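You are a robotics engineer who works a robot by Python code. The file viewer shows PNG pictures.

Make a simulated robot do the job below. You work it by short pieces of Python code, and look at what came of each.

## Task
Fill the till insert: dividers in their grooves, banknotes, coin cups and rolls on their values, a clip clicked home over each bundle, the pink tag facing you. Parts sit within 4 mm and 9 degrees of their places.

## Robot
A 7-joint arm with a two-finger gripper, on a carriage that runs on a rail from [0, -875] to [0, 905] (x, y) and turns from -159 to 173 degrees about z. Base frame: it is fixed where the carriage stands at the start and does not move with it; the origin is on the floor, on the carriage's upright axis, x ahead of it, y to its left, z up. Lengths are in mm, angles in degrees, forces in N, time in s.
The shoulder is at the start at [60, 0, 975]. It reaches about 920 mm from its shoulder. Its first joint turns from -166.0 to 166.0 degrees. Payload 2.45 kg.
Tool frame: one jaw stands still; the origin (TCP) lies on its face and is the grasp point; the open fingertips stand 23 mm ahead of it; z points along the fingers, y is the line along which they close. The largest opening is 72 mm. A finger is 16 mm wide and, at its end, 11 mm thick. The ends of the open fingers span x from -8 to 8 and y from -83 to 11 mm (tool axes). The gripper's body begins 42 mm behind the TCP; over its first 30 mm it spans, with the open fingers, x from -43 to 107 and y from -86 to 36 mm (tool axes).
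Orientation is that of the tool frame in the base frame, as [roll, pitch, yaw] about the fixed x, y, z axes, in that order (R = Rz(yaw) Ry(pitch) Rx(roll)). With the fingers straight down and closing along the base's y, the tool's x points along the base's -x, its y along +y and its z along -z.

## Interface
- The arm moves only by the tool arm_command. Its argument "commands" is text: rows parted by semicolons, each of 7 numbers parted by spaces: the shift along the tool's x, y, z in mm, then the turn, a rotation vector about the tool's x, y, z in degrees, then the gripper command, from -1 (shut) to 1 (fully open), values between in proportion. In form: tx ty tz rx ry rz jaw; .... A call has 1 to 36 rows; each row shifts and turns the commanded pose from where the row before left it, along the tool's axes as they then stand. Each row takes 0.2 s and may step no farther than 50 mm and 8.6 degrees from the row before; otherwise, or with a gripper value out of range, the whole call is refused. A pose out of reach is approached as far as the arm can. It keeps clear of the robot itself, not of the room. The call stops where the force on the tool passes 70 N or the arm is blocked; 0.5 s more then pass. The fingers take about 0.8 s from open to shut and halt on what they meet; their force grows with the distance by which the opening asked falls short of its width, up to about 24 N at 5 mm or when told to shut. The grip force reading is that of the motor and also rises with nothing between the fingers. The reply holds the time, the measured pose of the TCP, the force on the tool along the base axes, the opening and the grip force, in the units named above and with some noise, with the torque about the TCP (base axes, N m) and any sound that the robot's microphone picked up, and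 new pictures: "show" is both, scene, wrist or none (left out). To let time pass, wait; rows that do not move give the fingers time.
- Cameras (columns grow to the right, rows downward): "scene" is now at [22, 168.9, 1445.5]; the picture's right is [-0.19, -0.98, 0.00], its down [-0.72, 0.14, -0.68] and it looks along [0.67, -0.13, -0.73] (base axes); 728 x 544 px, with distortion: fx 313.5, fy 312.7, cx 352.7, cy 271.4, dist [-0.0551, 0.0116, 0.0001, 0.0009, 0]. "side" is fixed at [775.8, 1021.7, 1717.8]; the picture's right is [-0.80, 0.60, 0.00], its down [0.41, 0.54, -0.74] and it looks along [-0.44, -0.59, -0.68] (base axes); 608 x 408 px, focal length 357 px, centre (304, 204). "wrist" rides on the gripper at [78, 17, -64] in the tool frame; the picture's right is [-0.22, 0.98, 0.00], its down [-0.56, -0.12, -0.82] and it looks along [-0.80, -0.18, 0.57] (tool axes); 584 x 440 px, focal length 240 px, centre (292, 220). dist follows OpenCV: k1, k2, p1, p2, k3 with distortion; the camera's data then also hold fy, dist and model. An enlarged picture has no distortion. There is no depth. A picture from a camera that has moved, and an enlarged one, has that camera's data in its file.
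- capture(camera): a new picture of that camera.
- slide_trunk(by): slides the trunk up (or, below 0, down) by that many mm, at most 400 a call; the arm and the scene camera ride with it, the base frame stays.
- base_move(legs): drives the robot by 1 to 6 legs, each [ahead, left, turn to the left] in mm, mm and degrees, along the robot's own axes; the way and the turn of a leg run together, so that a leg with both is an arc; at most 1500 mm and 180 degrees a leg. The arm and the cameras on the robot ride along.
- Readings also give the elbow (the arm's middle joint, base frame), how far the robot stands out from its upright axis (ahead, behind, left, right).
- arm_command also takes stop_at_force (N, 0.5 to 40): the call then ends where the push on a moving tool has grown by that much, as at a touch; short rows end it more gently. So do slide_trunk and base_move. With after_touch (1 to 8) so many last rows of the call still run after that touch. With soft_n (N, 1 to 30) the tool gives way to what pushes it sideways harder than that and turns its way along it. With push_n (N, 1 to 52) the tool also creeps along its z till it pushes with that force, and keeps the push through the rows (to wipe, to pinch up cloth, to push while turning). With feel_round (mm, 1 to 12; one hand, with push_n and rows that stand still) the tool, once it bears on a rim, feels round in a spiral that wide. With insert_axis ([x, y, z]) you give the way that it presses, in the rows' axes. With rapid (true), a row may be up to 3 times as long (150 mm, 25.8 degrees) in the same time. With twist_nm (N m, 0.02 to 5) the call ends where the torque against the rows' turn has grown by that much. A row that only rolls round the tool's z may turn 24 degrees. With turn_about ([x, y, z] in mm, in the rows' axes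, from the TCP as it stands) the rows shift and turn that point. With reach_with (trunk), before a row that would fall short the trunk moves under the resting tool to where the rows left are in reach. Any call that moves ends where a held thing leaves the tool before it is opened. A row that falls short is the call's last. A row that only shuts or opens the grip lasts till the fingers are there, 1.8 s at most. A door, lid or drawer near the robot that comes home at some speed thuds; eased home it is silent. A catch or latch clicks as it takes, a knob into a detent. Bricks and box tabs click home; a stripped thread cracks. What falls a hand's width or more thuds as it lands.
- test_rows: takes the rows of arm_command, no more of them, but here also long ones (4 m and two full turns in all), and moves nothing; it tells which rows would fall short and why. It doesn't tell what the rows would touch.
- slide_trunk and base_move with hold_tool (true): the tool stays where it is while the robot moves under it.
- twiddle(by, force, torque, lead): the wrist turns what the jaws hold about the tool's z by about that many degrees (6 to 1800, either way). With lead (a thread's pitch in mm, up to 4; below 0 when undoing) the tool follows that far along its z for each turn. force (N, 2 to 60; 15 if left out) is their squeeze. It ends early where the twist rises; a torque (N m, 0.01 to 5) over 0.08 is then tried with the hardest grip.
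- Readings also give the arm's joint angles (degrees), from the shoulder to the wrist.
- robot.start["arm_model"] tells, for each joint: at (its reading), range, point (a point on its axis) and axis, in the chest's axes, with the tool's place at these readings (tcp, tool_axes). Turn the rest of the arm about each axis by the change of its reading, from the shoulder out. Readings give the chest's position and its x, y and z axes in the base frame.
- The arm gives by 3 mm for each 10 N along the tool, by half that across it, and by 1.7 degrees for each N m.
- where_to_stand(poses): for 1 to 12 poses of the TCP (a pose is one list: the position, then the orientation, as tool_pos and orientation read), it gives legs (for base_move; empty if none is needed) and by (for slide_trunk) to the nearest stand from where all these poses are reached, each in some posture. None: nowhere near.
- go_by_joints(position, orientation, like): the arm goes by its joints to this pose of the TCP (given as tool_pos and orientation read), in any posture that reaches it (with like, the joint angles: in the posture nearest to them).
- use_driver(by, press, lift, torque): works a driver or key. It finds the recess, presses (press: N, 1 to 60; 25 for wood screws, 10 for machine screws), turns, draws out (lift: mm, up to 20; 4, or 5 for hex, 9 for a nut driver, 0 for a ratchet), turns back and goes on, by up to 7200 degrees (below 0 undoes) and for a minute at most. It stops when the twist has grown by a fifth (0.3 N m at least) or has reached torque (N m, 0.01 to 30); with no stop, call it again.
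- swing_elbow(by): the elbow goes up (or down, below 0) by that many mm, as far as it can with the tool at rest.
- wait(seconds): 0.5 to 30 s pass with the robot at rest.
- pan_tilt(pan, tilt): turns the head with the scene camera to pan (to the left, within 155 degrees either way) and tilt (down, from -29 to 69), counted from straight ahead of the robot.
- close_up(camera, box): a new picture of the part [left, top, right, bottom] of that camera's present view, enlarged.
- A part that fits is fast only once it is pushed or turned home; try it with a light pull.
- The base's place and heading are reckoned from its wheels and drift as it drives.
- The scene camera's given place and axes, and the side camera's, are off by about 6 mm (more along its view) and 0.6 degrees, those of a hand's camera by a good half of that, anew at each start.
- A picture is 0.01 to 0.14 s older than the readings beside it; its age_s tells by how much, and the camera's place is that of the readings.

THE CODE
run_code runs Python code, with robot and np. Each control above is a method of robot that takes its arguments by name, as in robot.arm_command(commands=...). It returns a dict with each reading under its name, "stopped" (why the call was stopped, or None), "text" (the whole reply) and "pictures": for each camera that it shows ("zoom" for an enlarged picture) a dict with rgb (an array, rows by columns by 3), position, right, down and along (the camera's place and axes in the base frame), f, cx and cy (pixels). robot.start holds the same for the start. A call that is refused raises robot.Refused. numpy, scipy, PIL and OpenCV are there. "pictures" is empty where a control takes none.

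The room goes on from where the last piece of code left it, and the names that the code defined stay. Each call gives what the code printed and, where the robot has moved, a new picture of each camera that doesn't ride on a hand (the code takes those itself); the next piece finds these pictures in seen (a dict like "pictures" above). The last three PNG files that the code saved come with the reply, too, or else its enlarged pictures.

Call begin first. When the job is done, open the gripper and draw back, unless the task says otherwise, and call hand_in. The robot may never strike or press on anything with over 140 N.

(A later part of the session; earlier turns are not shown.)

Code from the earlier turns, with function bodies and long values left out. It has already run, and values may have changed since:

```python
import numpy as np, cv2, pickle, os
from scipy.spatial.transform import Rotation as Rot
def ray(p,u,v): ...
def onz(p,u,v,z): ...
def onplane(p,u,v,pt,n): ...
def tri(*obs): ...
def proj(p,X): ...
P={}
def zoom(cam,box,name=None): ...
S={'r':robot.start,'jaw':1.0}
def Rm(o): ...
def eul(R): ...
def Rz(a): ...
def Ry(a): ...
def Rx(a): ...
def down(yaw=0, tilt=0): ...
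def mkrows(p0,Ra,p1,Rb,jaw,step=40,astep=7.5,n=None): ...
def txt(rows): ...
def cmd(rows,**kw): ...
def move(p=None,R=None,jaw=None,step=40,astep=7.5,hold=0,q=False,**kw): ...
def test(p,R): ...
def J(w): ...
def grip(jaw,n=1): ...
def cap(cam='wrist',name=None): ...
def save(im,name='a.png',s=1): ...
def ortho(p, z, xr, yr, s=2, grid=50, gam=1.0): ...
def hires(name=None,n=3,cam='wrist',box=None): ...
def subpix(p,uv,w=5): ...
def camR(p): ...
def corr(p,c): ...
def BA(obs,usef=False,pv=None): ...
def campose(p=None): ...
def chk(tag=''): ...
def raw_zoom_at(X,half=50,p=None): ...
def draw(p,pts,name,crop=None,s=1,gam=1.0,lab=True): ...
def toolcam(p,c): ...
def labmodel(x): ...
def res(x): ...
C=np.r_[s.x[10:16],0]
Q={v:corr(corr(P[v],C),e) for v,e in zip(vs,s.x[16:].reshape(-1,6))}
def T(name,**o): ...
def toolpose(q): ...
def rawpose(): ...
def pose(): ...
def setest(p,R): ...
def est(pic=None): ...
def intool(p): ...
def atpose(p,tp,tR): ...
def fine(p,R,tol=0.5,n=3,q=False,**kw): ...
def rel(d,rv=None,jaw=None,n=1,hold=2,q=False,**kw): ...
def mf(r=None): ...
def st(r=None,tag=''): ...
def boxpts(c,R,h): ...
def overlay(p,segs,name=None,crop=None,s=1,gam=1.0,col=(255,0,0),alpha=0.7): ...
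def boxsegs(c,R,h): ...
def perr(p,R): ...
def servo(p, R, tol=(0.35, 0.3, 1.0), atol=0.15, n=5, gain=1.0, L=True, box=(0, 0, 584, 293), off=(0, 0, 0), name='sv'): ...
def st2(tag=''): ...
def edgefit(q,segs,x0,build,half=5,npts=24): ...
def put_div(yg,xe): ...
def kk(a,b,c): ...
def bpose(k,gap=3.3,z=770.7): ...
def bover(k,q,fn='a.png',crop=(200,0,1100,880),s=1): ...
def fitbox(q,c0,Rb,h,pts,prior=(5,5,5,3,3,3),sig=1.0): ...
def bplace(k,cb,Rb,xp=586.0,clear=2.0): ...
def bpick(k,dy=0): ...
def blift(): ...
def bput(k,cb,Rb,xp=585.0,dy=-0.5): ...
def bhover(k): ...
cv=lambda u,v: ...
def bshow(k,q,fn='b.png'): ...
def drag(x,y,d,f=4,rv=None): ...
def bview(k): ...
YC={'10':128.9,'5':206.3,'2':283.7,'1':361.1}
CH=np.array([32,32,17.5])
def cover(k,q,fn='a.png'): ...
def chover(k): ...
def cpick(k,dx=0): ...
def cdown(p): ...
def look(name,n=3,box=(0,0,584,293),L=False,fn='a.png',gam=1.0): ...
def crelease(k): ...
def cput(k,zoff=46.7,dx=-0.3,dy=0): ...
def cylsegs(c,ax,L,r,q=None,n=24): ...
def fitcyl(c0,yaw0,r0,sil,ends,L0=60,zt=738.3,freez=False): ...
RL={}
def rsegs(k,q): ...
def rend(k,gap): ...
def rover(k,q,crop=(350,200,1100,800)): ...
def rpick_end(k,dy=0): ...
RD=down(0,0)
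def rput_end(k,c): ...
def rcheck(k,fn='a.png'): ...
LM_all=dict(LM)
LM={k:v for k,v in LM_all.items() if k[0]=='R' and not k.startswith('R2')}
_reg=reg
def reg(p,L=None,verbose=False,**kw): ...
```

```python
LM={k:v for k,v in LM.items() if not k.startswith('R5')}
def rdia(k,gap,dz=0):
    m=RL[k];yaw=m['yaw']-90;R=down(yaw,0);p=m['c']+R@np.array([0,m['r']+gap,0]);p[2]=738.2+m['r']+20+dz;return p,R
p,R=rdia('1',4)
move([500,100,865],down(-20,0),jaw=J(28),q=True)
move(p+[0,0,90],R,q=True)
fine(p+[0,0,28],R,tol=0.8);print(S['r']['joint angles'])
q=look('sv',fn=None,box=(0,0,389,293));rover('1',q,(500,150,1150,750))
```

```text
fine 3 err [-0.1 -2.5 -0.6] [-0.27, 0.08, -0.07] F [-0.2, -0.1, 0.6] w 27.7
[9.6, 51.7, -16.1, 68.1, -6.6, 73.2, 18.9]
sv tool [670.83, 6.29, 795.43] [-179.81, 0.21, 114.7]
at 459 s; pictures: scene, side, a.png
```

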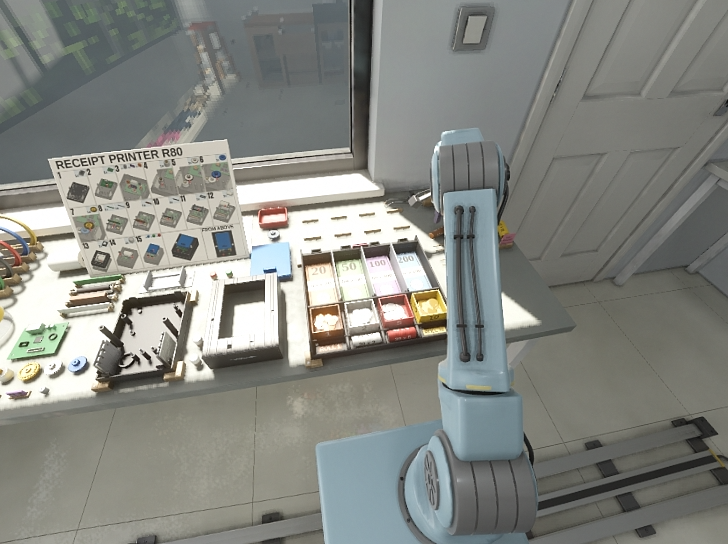

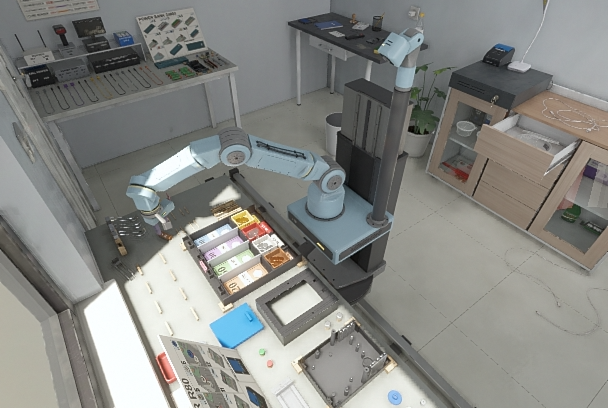

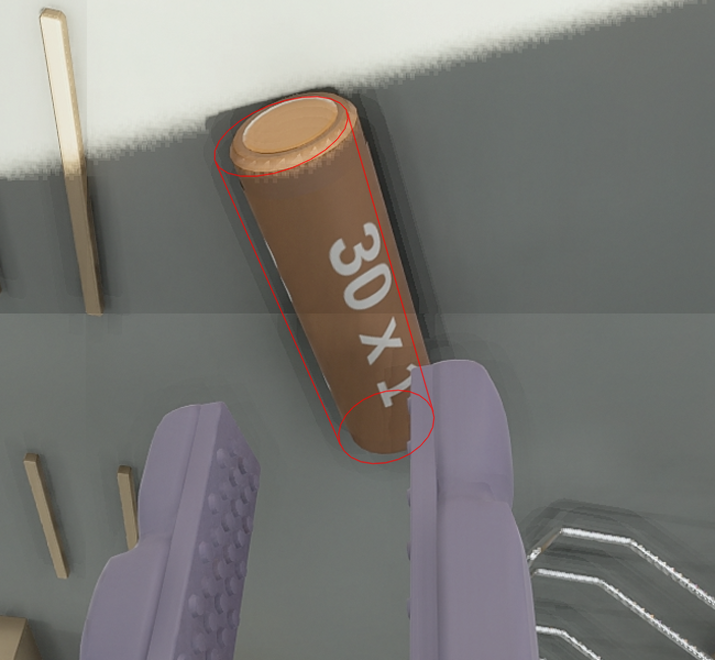

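```python
def rpick_dia(k):
    p,R=rdia(k,4)
    r=move(p,R,step=4,hold=2,stop_at_force=3);assert not r['stopped']
    est();p,R=rdia(k,0.6)
    move(p,R,step=2,hold=2,stop_at_force=4,q=True)
    grip(J(2*RL[k]['r']-4));grip(-1,2);g,Rg=est();print(g)
    rel([0,0,15],n=5,hold=3)
    q=look('sv',fn=None,box=(0,0,389,293));qt=intool(P['sv'])
    c=Rg.T@(RL[k]['c']-g);c[1]=-RL[k]['r'];print('in hand',c)
    overlay(qt,cylsegs(c,[1,0,0],60,RL[k]['r'],qt),'a.png',[550,200,1050,750],1.3,0.8)
    return c
RL['1']['c']=RL['1']['c']+R@np.array([1.2,1.5,0])
c=rpick_dia('1')
```

```text
p [670.7  10.  768.4] o [-179.8    0.3  114.6] F [-0.2 -0.1  0.1] T [-0.04, 0.01, -0.01] w 27.7 gf 0.1  
 p [668.4   8.7 768. ] o [-179.9   -0.2  115.1] F [-0.1  0.1 -0.4] T [0.01, 0.04, 0.01] w 18.1 gf 13.9  
 p [668.3   8.7 768. ] o [-179.9   -0.2  115.1] F [-0.2 -0.2 -0.2] T [-0.05, 0.03, 0.02] w 17.9 gf 24.0  
[667.9   9.3 768.1]
 p [667.9  10.4 784. ] o [-179.9   -0.2  115.1] F [-0.  -0.1 -1.3] T [0.02, -0.02, -0.01] w 17.9 gf 24.3  
sv tool [667.27, 8.89, 783.55] [179.95, -0.26, 115.11]
in hand [-0.6 -9.9 20.2]
at 465 s; pictures: scene, side, a.png
```

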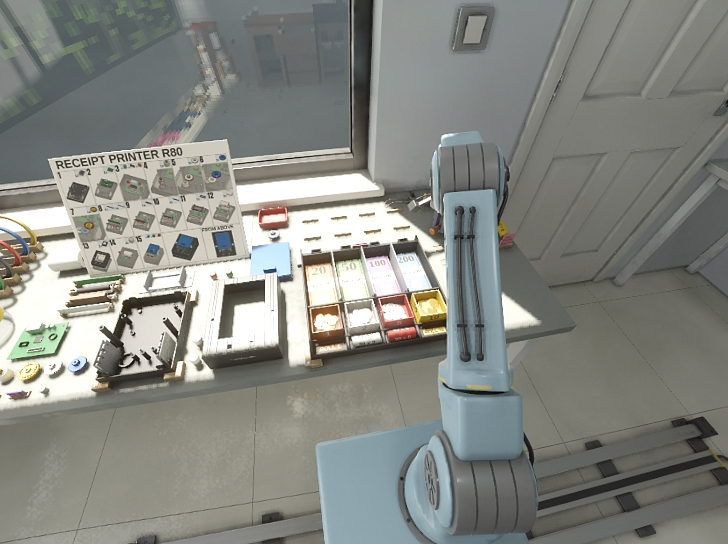

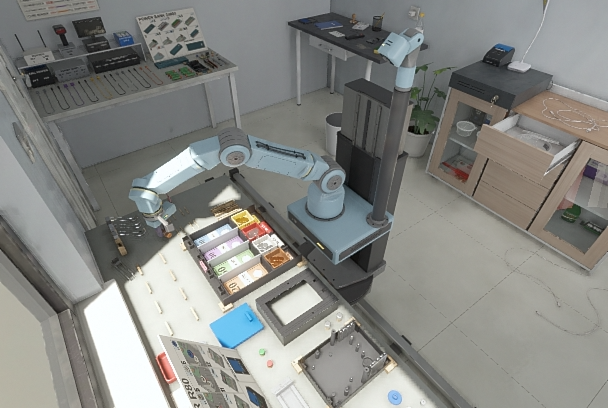

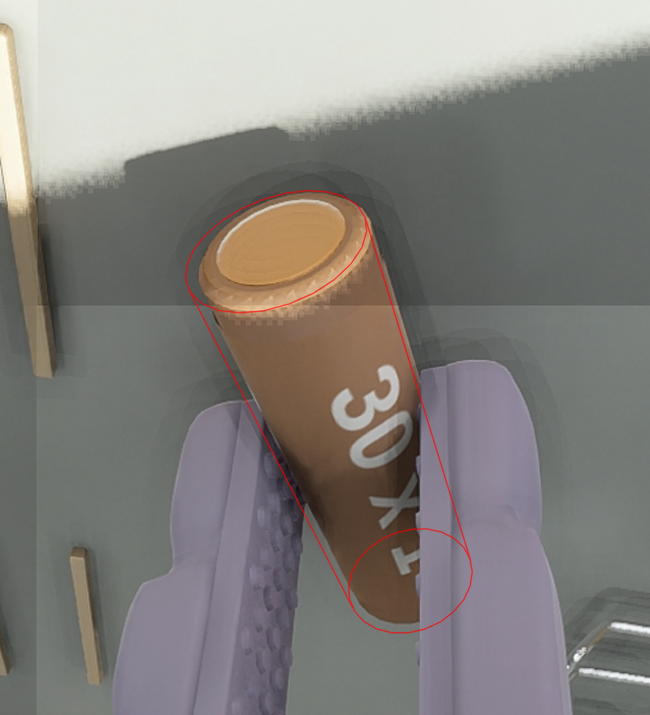

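```python
RN=down(-90,0)
def rput_dia(k,c,xf):
    p=np.array([xf,YC[k]-(RN@c)[1],783.8])
    p0,Ra=pose()
    move([p0[0],p0[1],855],Ra,step=20,q=True)
    r=move([p[0]-2,p[1],855],RN,step=25,hold=2,q=True);assert not r['stopped'];print(S['r']['joint angles'])
    est()
    r=move(p+[-1,0,26],RN,step=8,hold=2,q=True,stop_at_force=3);assert not r['stopped']
    q=look('sv',L=True,fn=None);print(perr(p,RN))
    segs=boxsegs([399.7,YC[k],762.7],np.eye(3),CH)+boxsegs([345.3,YC[k],747],np.eye(3),[12,30,2])
    overlay(q,segs,'a.png',[450,0,1400,800],1,0.6,alpha=0.5)
    return p
p=rput_dia('1',np.array([-0.6,-9,20.2]),353.6)
```

```text
[-47.2, 9.8, -20.2, 132.7, -5.9, 43.8, 101.4]
reg 3 inl 2 [0.96, -1.28, 0.01, 0.02, -0.02, 0.02] | sv tool [352.91, 362.17, 809.81] [-179.91, 0.21, 89.76]
(array([-0.7,  0.5, 26. ]), array([-0.2,  0.1, -0.2]))
at 473 s; pictures: scene, side, a.png
```

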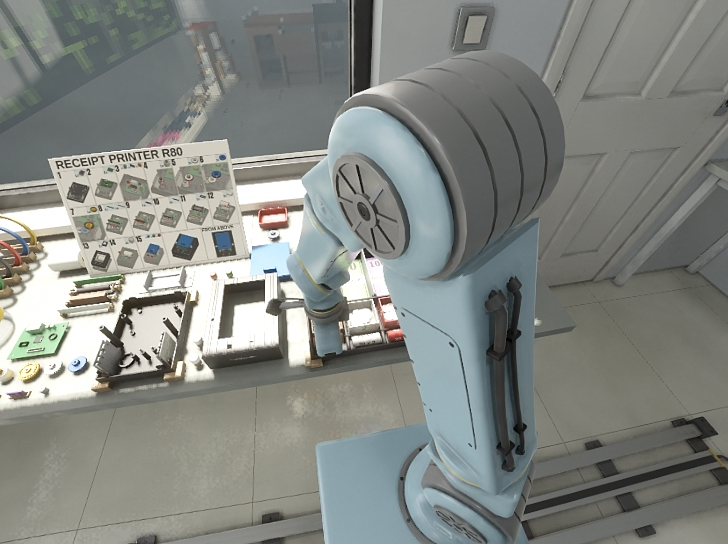

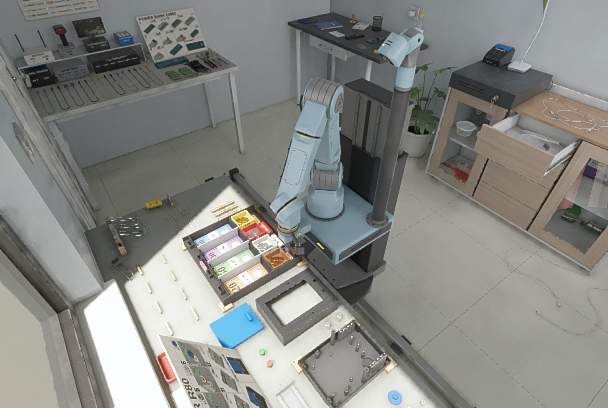

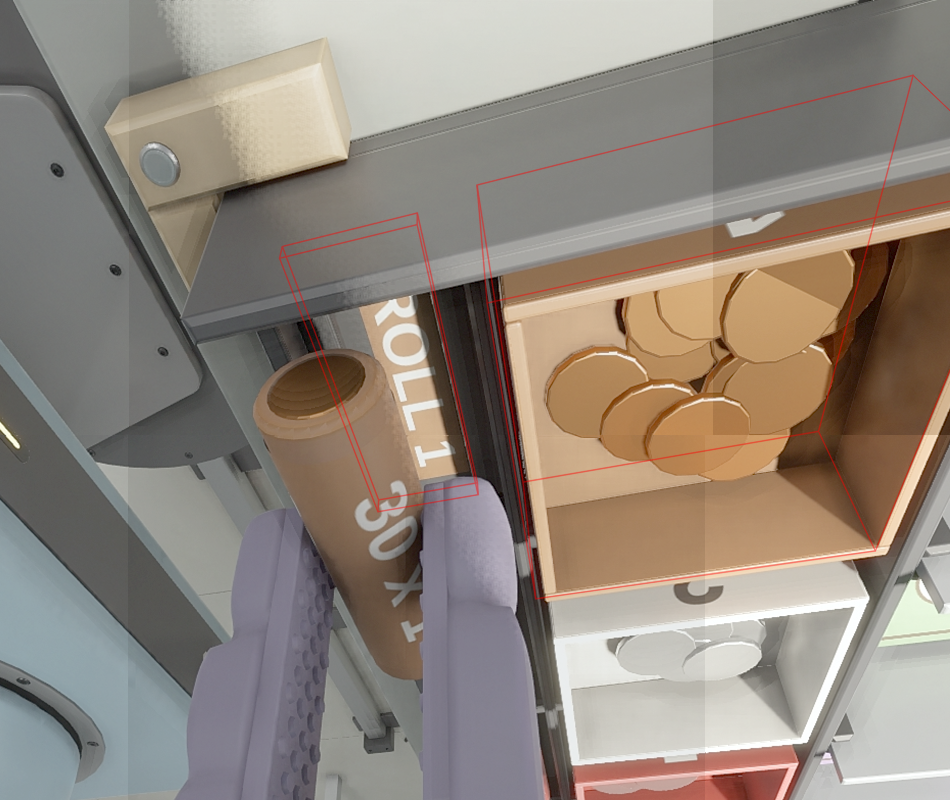

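```python
move(p+[0.5,-0.3,-0.3],RN,step=3,hold=2,stop_at_force=2.5);print(est()[0])
grip(J(2*RL['1']['r']+5));grip(S['jaw'],2)
rel([0,0,12],n=6);rel([-1,0,45],n=3,q=True)
rcheck('1','b.png')
overlay(Q['rr1'],cylsegs([345.3,YC['1'],745.2+9.5],[0,1,0],60,9.5,Q['rr1'])+boxsegs([399.7,YC['1'],762.7],np.eye(3),CH),'b.png',[550,0,1400,700],1,0.7);
```

```text
p [352.8 361.8 784.1] o [-179.9    0.3   90.2] F [ 0.3 -0.2 -1.1] T [-0.02, 0.0, 0.01] w 17.9 gf 23.5  
[353.5 361.5 784.5]
 p [353.  362.  784.3] o [-179.8    0.1   90.3] F [ 0.4  0.1 -0.1] T [-0.05, 0.03, 0.01] w 25.5 gf 0.0  
 p [353.  362.  784.3] o [-179.8    0.1   90.3] F [0.7 0.  0.6] T [0.03, 0.01, -0.03] w 25.5 gf 0.0  
 p [354.5 360.7 796.7] o [-179.8    0.1   90.3] F [-0.2 -0.1  0.3] T [-0.03, 0.0, 0.02] w 25.5 gf 0.0  
reg: too few ['R10fr', 'R1nl']
rr1 tool [352.15, 360.7, 840.53] [-179.95, 0.06, 90.25]
at 480 s; pictures: scene, side, b.png
```

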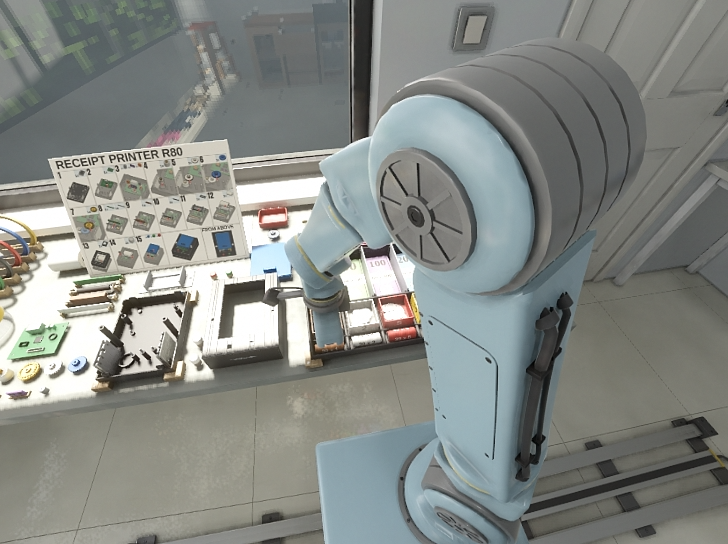

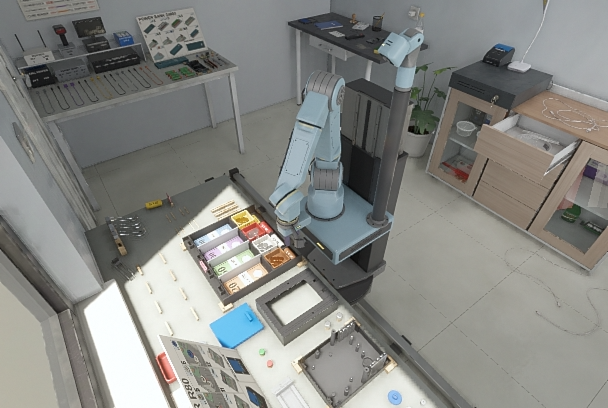

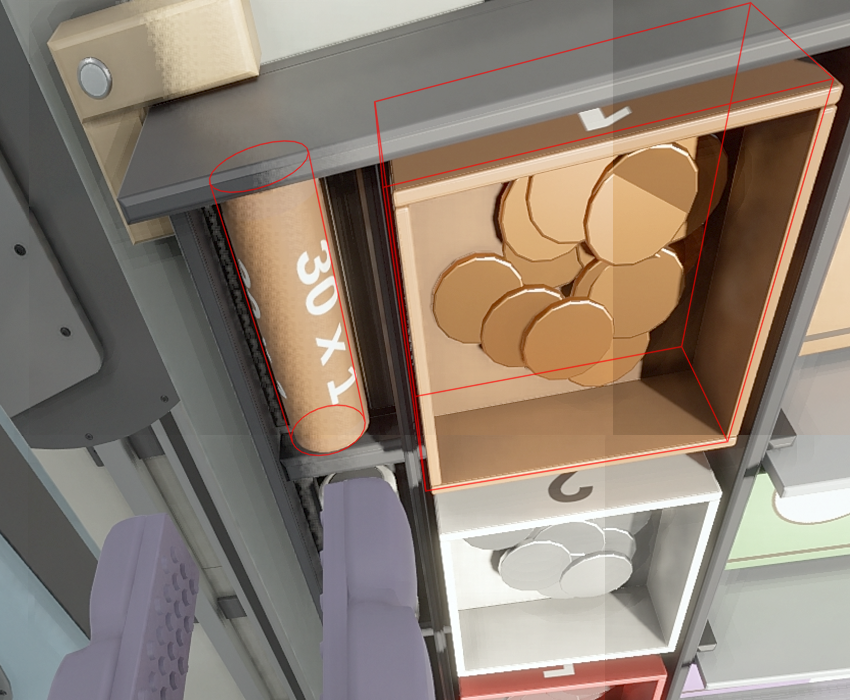

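```python
p,R=rdia('10',4)
move([480,150,870],down(-45,0),jaw=J(33),q=True)
move(p+[0,0,95],R,q=True)
fine(p+[0,0,32],R,tol=0.8);print(S['r']['joint angles'])
q=look('sv',fn=None,box=(0,0,389,293));rover('10',q,(500,0,1150,750))
```

```text
fine 3 err [ 0.3 -0.4 -0.4] [0.31, -0.02, 0.14] F [0.8, 0.1, 0.0] w 33.1
[29.5, 58.9, -8.5, 50.0, -16.7, 85.0, -49.1]
sv tool [637.11, -168.39, 802.28] [179.69, -0.05, 168.19]
at 486 s; pictures: scene, side, a.png
```

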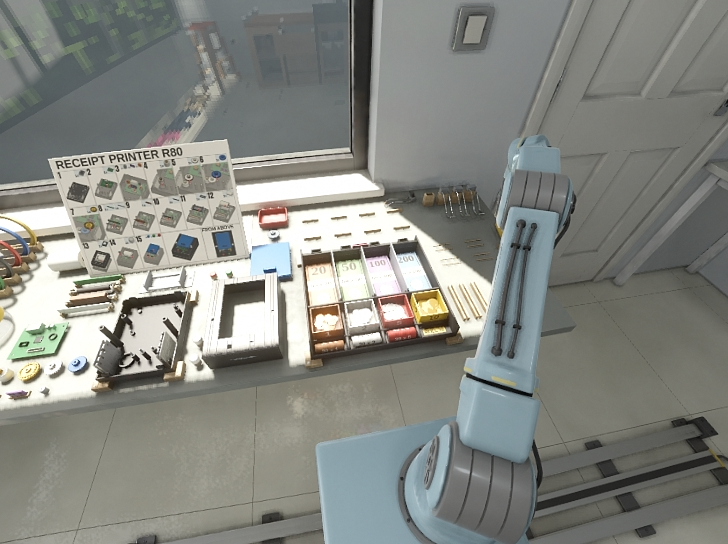

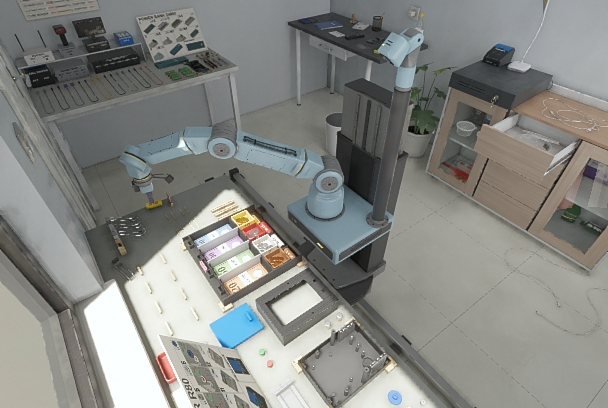

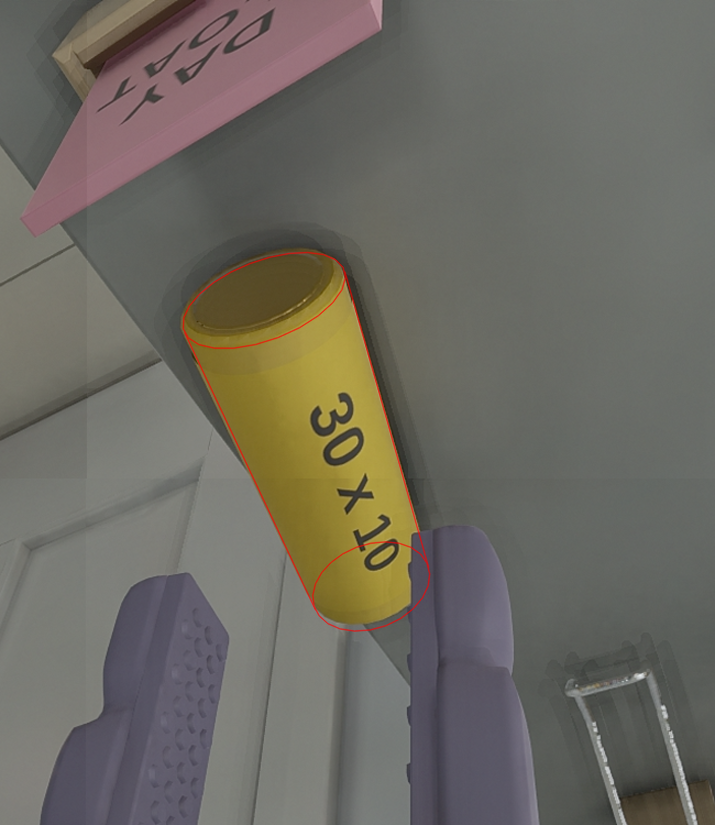

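```python
RL['10']['c']=RL['10']['c']+R@np.array([0.6,0.3,0]);RL['10']['c'][2]=750.4
c=rpick_dia('10')
```

```text
p [ 636.  -167.6  772. ] o [-179.7    0.2  168.2] F [-0.2 -0.1 -0.1] T [0.03, 0.02, -0.02] w 33.1 gf 0.0  
 p [ 636.4 -169.7  769.1] o [180.    0.  167.9] F [-0.  -0.4 -0.1] T [-0.02, 0.0, -0.01] w 24.3 gf 15.6  
 p [ 636.4 -169.7  769.1] o [180.    0.  167.9] F [ 0.2 -0.5 -0.2] T [0.01, -0.01, -0.01] w 24.3 gf 23.5  
[ 636.6 -170.5  768.9]
 p [ 637.6 -171.2  783.6] o [179.9   0.  167.9] F [-0.2  0.1 -2. ] T [-0.01, -0.02, 0.0] w 24.3 gf 24.0  
sv tool [636.5, -171.04, 783.55] [179.81, 0.04, 167.87]
in hand [  0.9 -12.5  18.4]
at 493 s; pictures: scene, side, a.png
```

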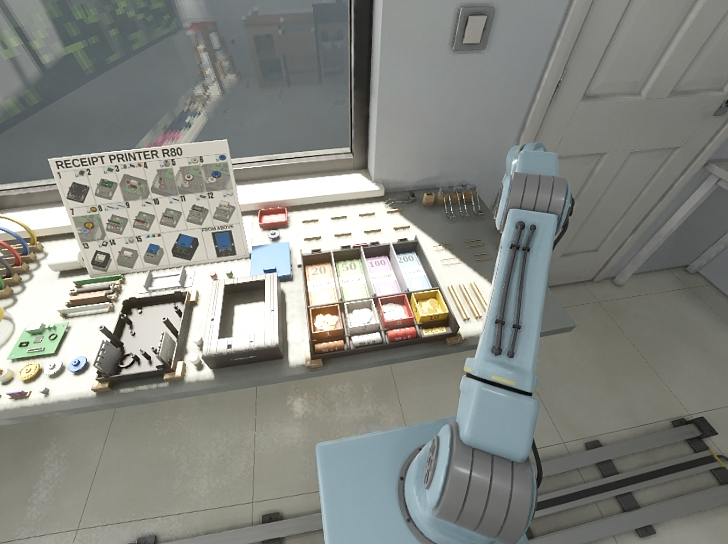

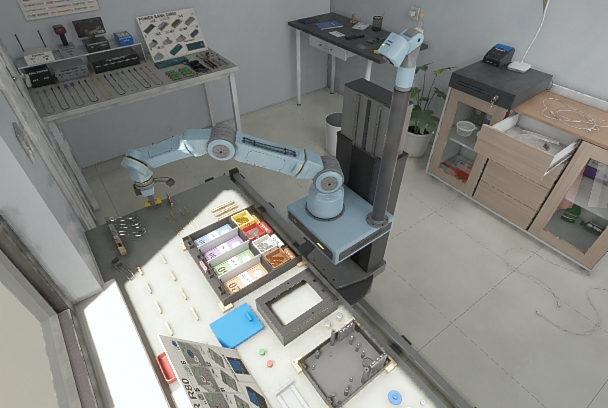

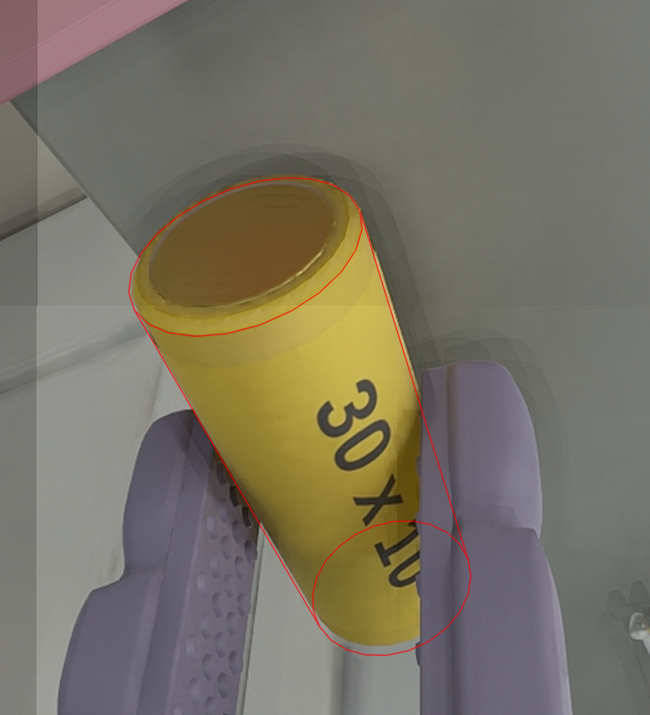

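```python
p=rput_dia('10',np.array([0.9,-12.2,18.6]),353.0)
```

```text
[-13.9, 6.2, -29.6, 138.0, -6.1, 42.5, 59.8]
reg: too few ['R10fr']
sv tool [351.95, 129.64, 809.66] [179.83, 0.18, 89.97]
(array([-1. ,  1.6, 25.9]), array([-0.2, -0.2, -0. ]))
at 500 s; pictures: scene, side, a.png
```

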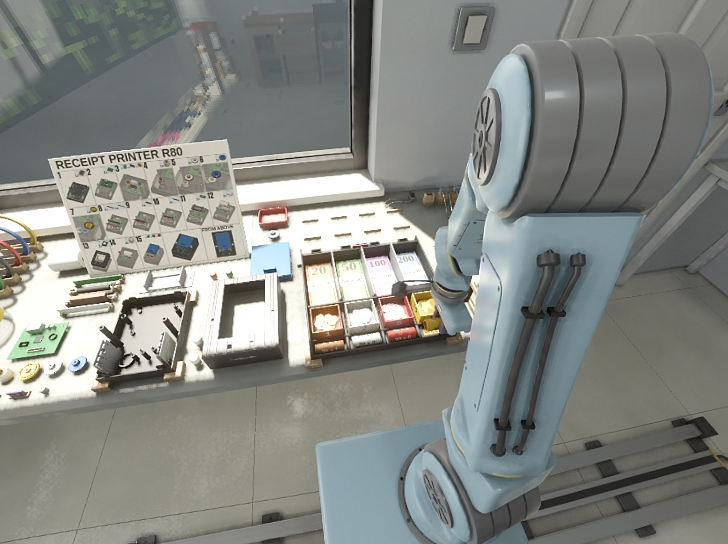

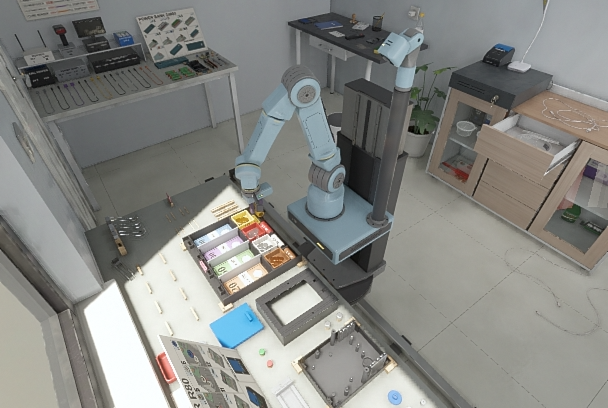

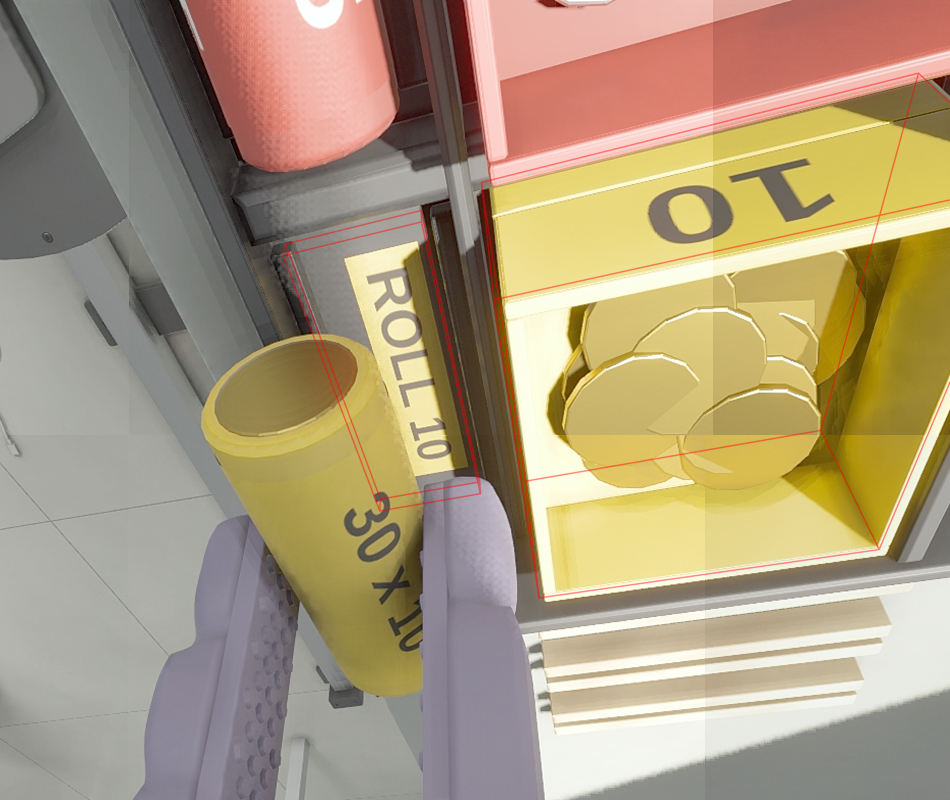

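```python
r=move(p+[0.5,0,4],RN,step=3,hold=2,stop_at_force=2.5);print(est()[0])
if not r['stopped']:
    move(p+[2.2,0,-0.5],RN,step=1.5,hold=2,stop_at_force=2.5);print(est()[0])
    grip(J(30));grip(S['jaw'],2)
    rel([0,0,12],n=8);rel([-1,0,45],n=3,q=True)
    q=look('rr10',fn=None)
    overlay(q,cylsegs([345.3,YC['10'],745.2+12.4],[0,1,0],60,12.4,q)+boxsegs([399.7,YC['10'],762.7],np.eye(3),CH),'b.png',[550,0,1400,700],1,0.7);
```

```text
p [352.7 129.7 790. ] o [-179.8   -0.2   89.9] F [ 0.5  0.7 -2.3] T [-0.02, -0.02, -0.03] w 24.3 gf 23.7  
[352.8 128.9 790.2]
 p [356.2 129.  784.7] o [-179.8   -0.1   89.9] F [ 0.4  0.4 -2.2] T [0.01, -0.02, -0.01] w 24.3 gf 23.3 stopped in row 6: the force on the tool changed by as much as was aske 
[355.3 127.5 784.2]
 p [356.7 128.9 784.7] o [-179.9   -0.1   90. ] F [ 1.   0.1 -0.9] T [0.03, -0.04, -0.01] w 29.9 gf 0.1  
 p [356.7 128.9 784.8] o [-179.9   -0.1   90. ] F [2.2 0.3 0.6] T [-0.02, -0.05, -0.01] w 30.2 gf 0.0  
 p [354.2 129.4 795.3] o [-179.8   -0.2   89.9] F [-0.2  0.1  0.6] T [0.0, -0.01, -0.01] w 30.2 gf 0.1  
rr10 tool [355.27, 126.96, 841.17] [-179.89, -0.2, 89.93]
at 508 s; pictures: scene, side, b.png
```

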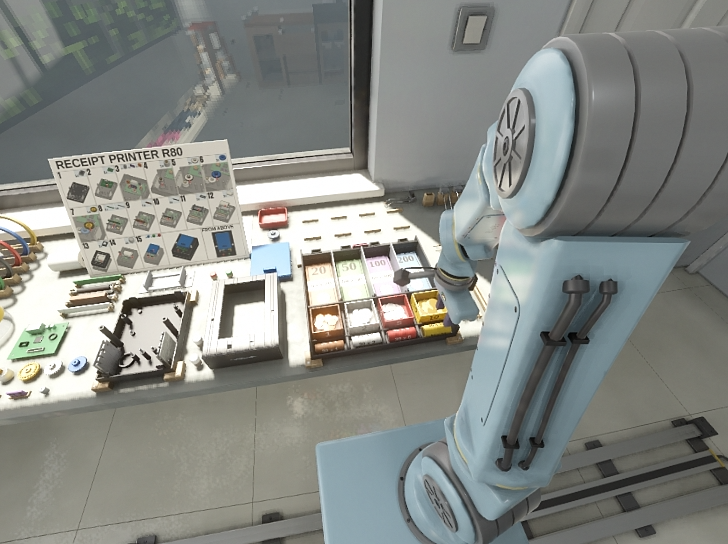

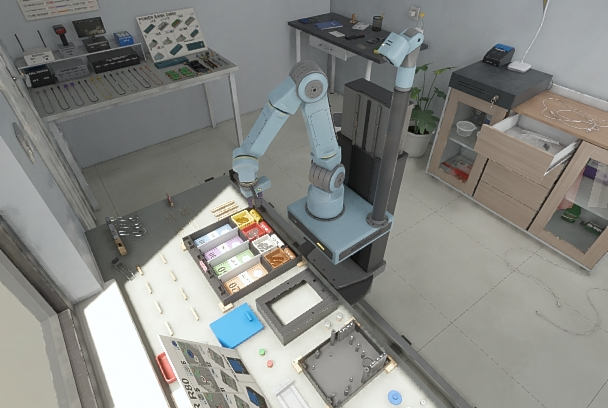

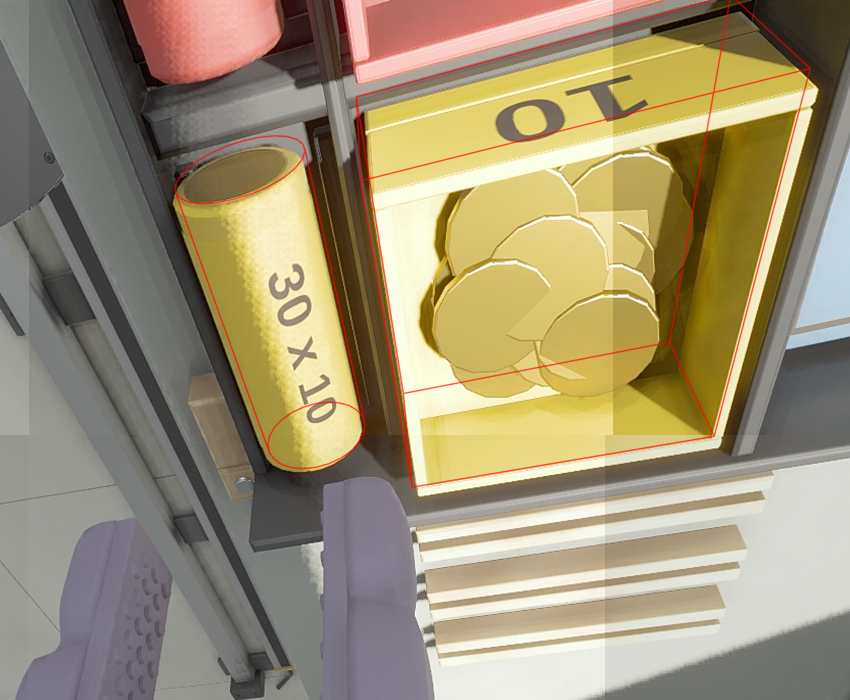

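```python
LM={}
move([380,150,880],down(-45,10),jaw=1,q=True)
move([385,150,870],down(0,30),hold=2,q=True);qa=look('v0',fn=None)
move([385,305,870],down(0,30),hold=2,q=True);qb=look('v1',fn=None)
def rect(im,xr,yr,s,x0,x1,y0,y1,col=(255,0,0)):
    cv2.rectangle(im,(int(round((yr[1]-y1)*s)),int(round((xr[1]-x1)*s))),(int(round((yr[1]-y0)*s)),int(round((xr[1]-x0)*s))),col,1)
out=[]
for z,xr in ((780.5,(355,445)),(757,(318,370))):
    row=[]
    for q,yr in ((qb,(245,410)),(qa,(80,245))):
        im=ortho(q,z,xr,yr,5,0,0.8)
        for k,y in YC.items():
            if z>770: rect(im,xr,yr,5,367.7,431.7,y-32,y+32)
            else: rect(im,xr,yr,5,345.3-RL[k]['r'],345.3+RL[k]['r'],y-30,y+30)
        rect(im,xr,yr,5,329.5,434.4,91.8,398.2,(0,255,0))
        if z<770: 
            for y in(167.6,245,322.4): rect(im,xr,yr,5,329.5,361.3,y-3.7,y+3.7,(0,255,0))
        row.append(im)
    out.append(np.hstack(row))
save(np.vstack(out),'a.png')
```

```text
v0 tool [382.56, 149.79, 869.09] [179.82, -29.78, 179.6]
v1 tool [385.67, 304.31, 867.93] [-179.79, -30.24, 179.93]
at 514 s; pictures: scene, side, a.png
```

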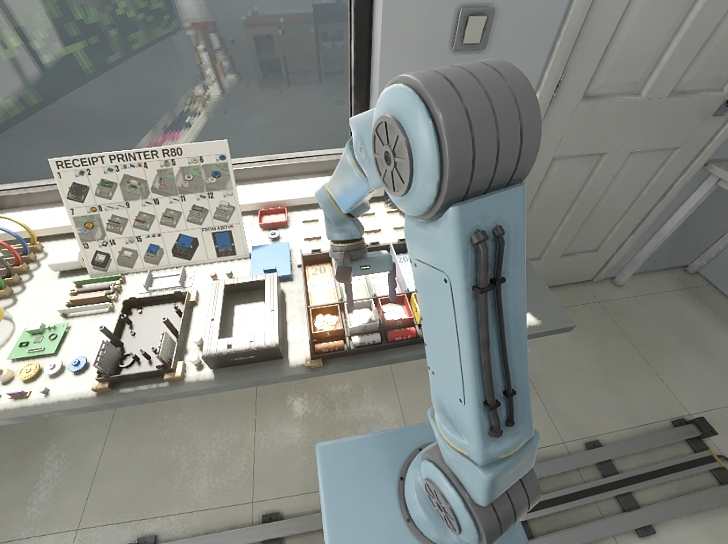

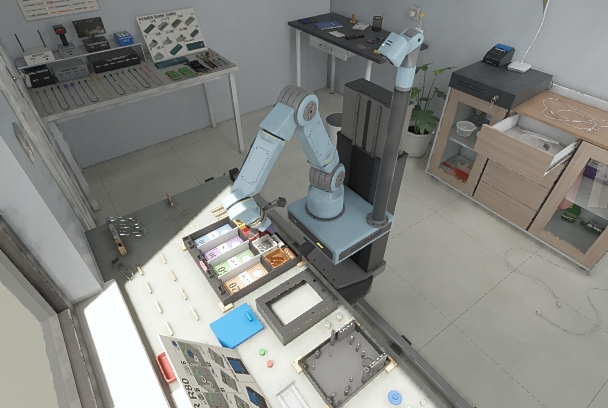

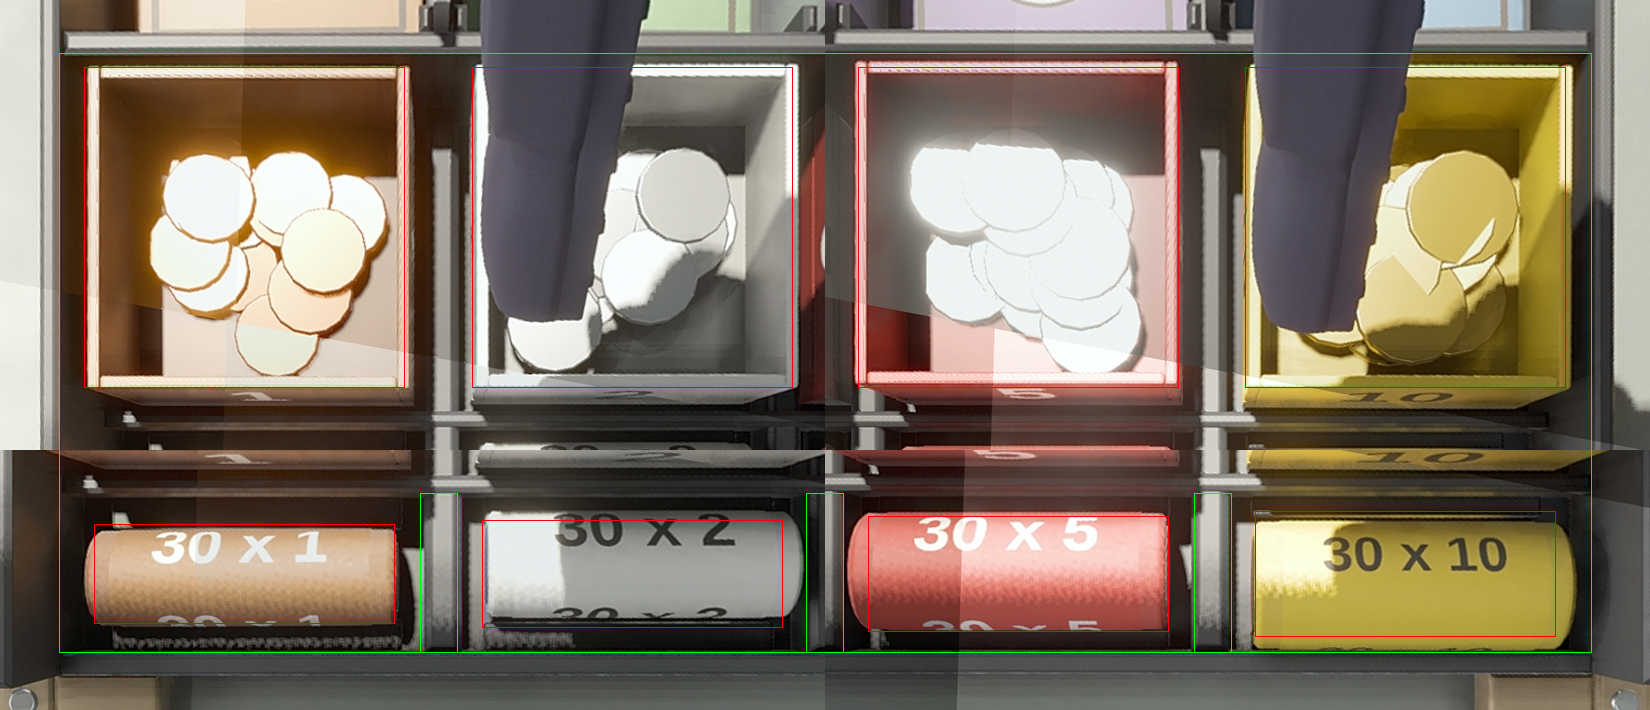

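```python
move([520,100,900],down(0,0),q=True)
r=robot.base_move(legs=[[0,-250,0]],hold_tool=True);S['r']=r;st();print(r['robot x, y, heading'],r['chest position'],r['joint angles'])
r=robot.slide_trunk(by=60,hold_tool=True);S['r']=r;st();print(r['chest position'],r['joint angles'])
move([735,75,850],down(0,-8),hold=2);print(S['r']['joint angles'])
q=look('m0',fn=None,n=4,box=(0,0,584,330));save(255*(P['m0']['rgb'][:1200,200:2000]/255.)**0.7,'a.png',0.9)
print(test([735,-70,850],down(75,0)))
```

```text
p [522.5  94.  901.1] o [-179.8    0.   179.5] F [2.2 0.8 0.5] T [-0.02, -0.03, 0.01] w 71.5 gf 0.0  
[-3.0, -53.9, -0.2] [-1.7, -53.6, 876.0] [-25.4, 23.5, -10.0, 100.5, -13.6, 66.2, -4.0]
 p [522.7  94.  900.8] o [-179.8    0.   179.5] F [ 0.2 -0.2 -0.9] T [0.02, -0.01, -0.02] w 71.5 gf 0.0  
[1.3, -52.5, 934.9] [-25.0, 28.0, -9.5, 105.1, -9.0, 55.3, -1.7]
 p [733.9  77.6 849.5] o [-180.     7.7  179.8] F [0.6 0.1 0.5] T [-0.01, 0.01, 0.01] w 71.5 gf 0.1  
[-15.5, 55.0, -8.6, 60.9, -11.6, 66.8, -10.5]
m0 tool [733.18, 77.79, 850.13] [-179.99, 7.76, 179.88]
every row is in reach
at 524 s; pictures: scene, side, a.png
```

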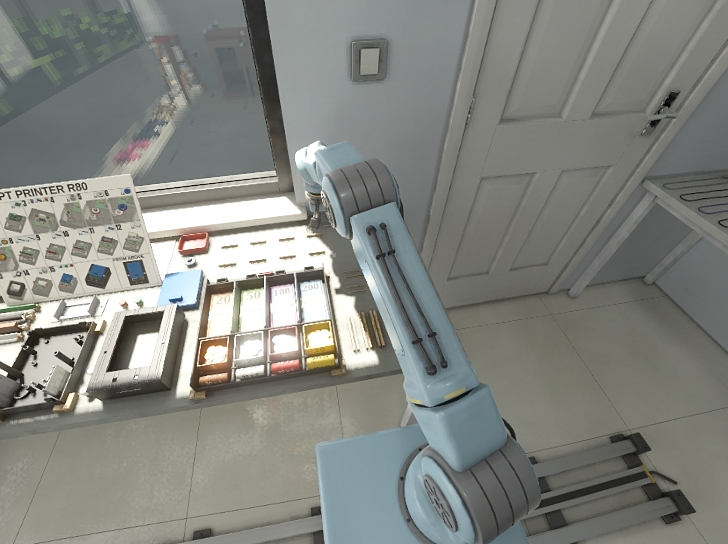

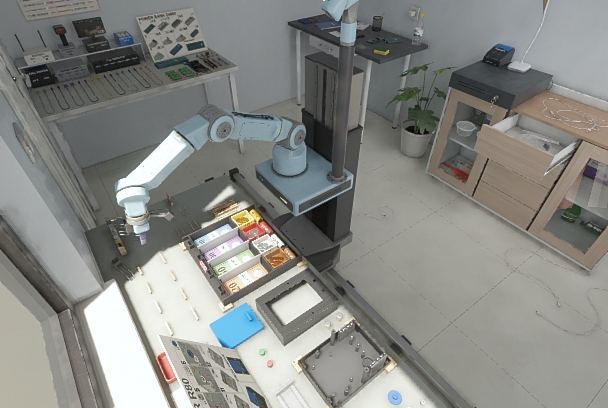

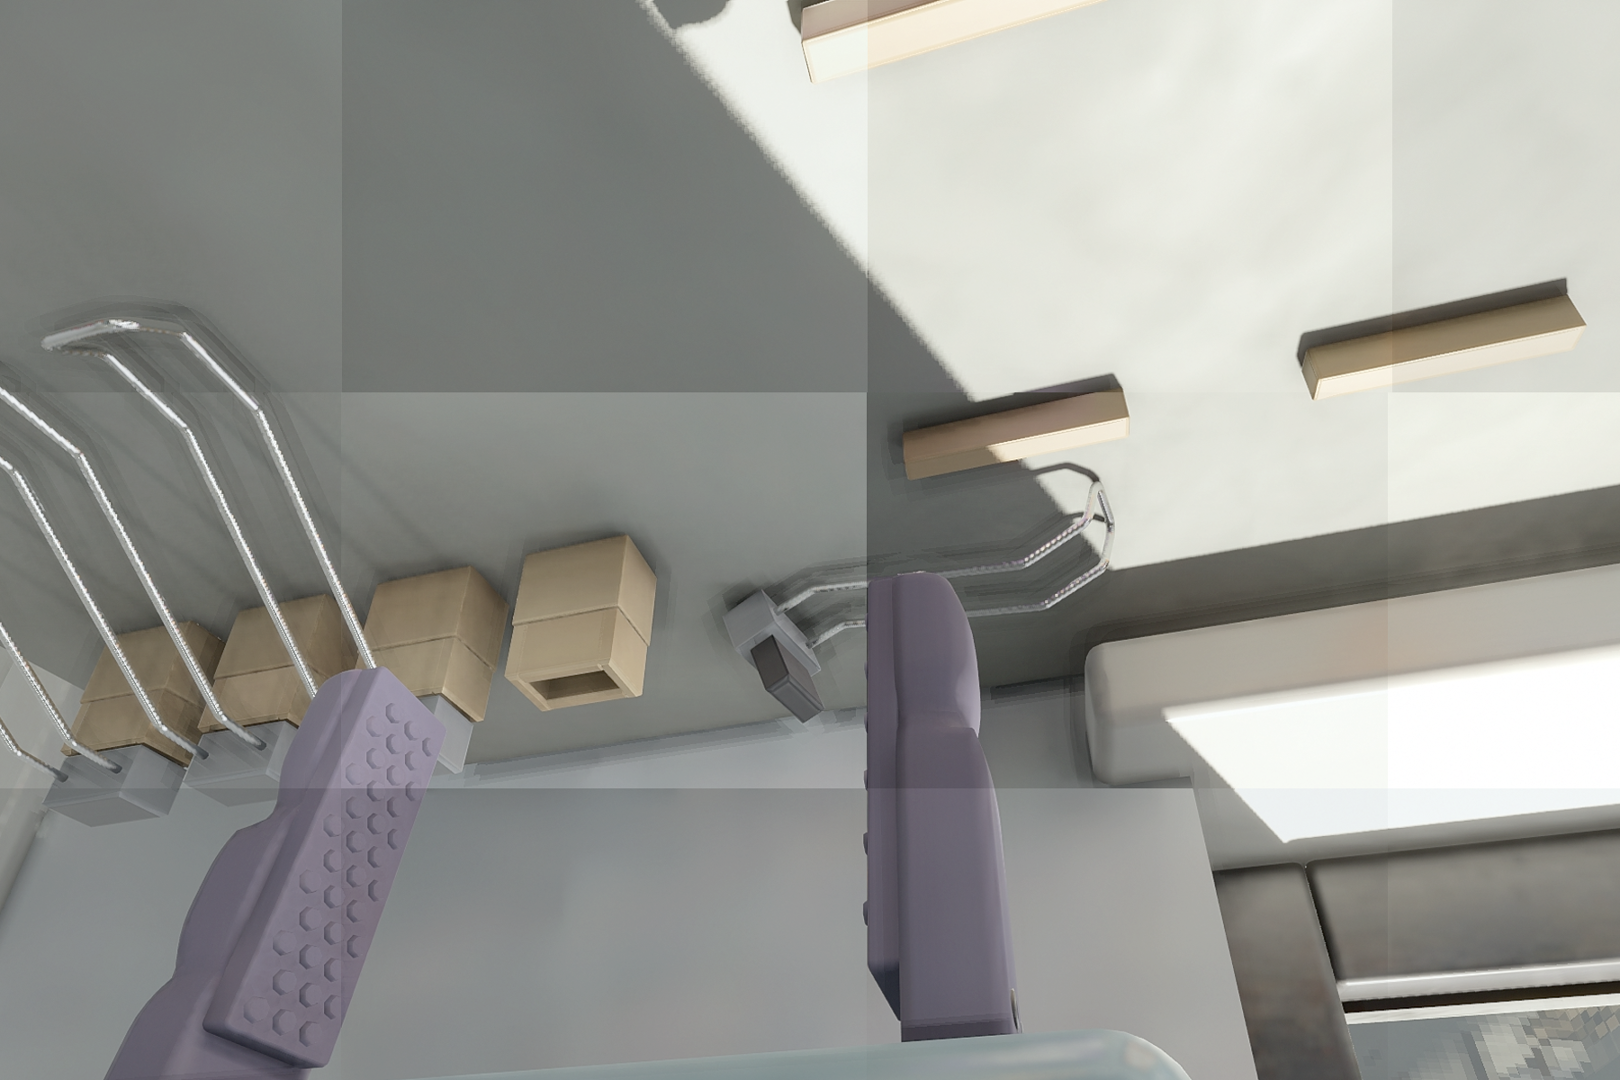

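```python
def lookz(name,fn,n=4,box=(60,30,520,290),s=0.8,gam=0.65):
    q=look(name,fn=None,n=n,box=box)
    im=255*(P[name]['rgb'][box[1]*n:box[3]*n,box[0]*n:box[2]*n]/255.)**gam
    if fn: save(im,fn,s)
    P[name]['disp']=(box[0]*n,box[1]*n,s)
    return q
def px(name,u,v):
    a,b,s=P[name]['disp'];return (a+u/s,b+v/s)
def TT(label,**o): return T(label,**{v:px(v,*uv) for v,uv in o.items()})
P['m0']['disp']=(200,0,0.9)
move([745,-75,850],down(0,-8),hold=2,q=True)
lookz('m1','a.png')
move([735,0,880],down(-35,-4),q=True)
Rv=Ry(-12)@down(-70,0)
print(test([765,40,850],Rv))
move([765,40,850],Rv,hold=2);print(S['r']['joint angles'])
lookz('m2','b.png');
```

```text
m1 tool [746.68, -75.94, 850.7] [179.88, 8.15, -179.69]
every row is in reach
 p [763.8  40.5 852.7] o [168.6   4.2 109.8] F [ 0.1  0.3 -0.2] T [-0.02, 0.01, -0.01] w 71.5 gf 0.1  
[-18.1, 58.5, -23.9, 56.8, 4.6, 66.1, 48.0]
m2 tool [764.53, 40.13, 852.77] [168.51, 4.23, 109.7]
at 528 s; pictures: scene, side, a.png, b.png
```

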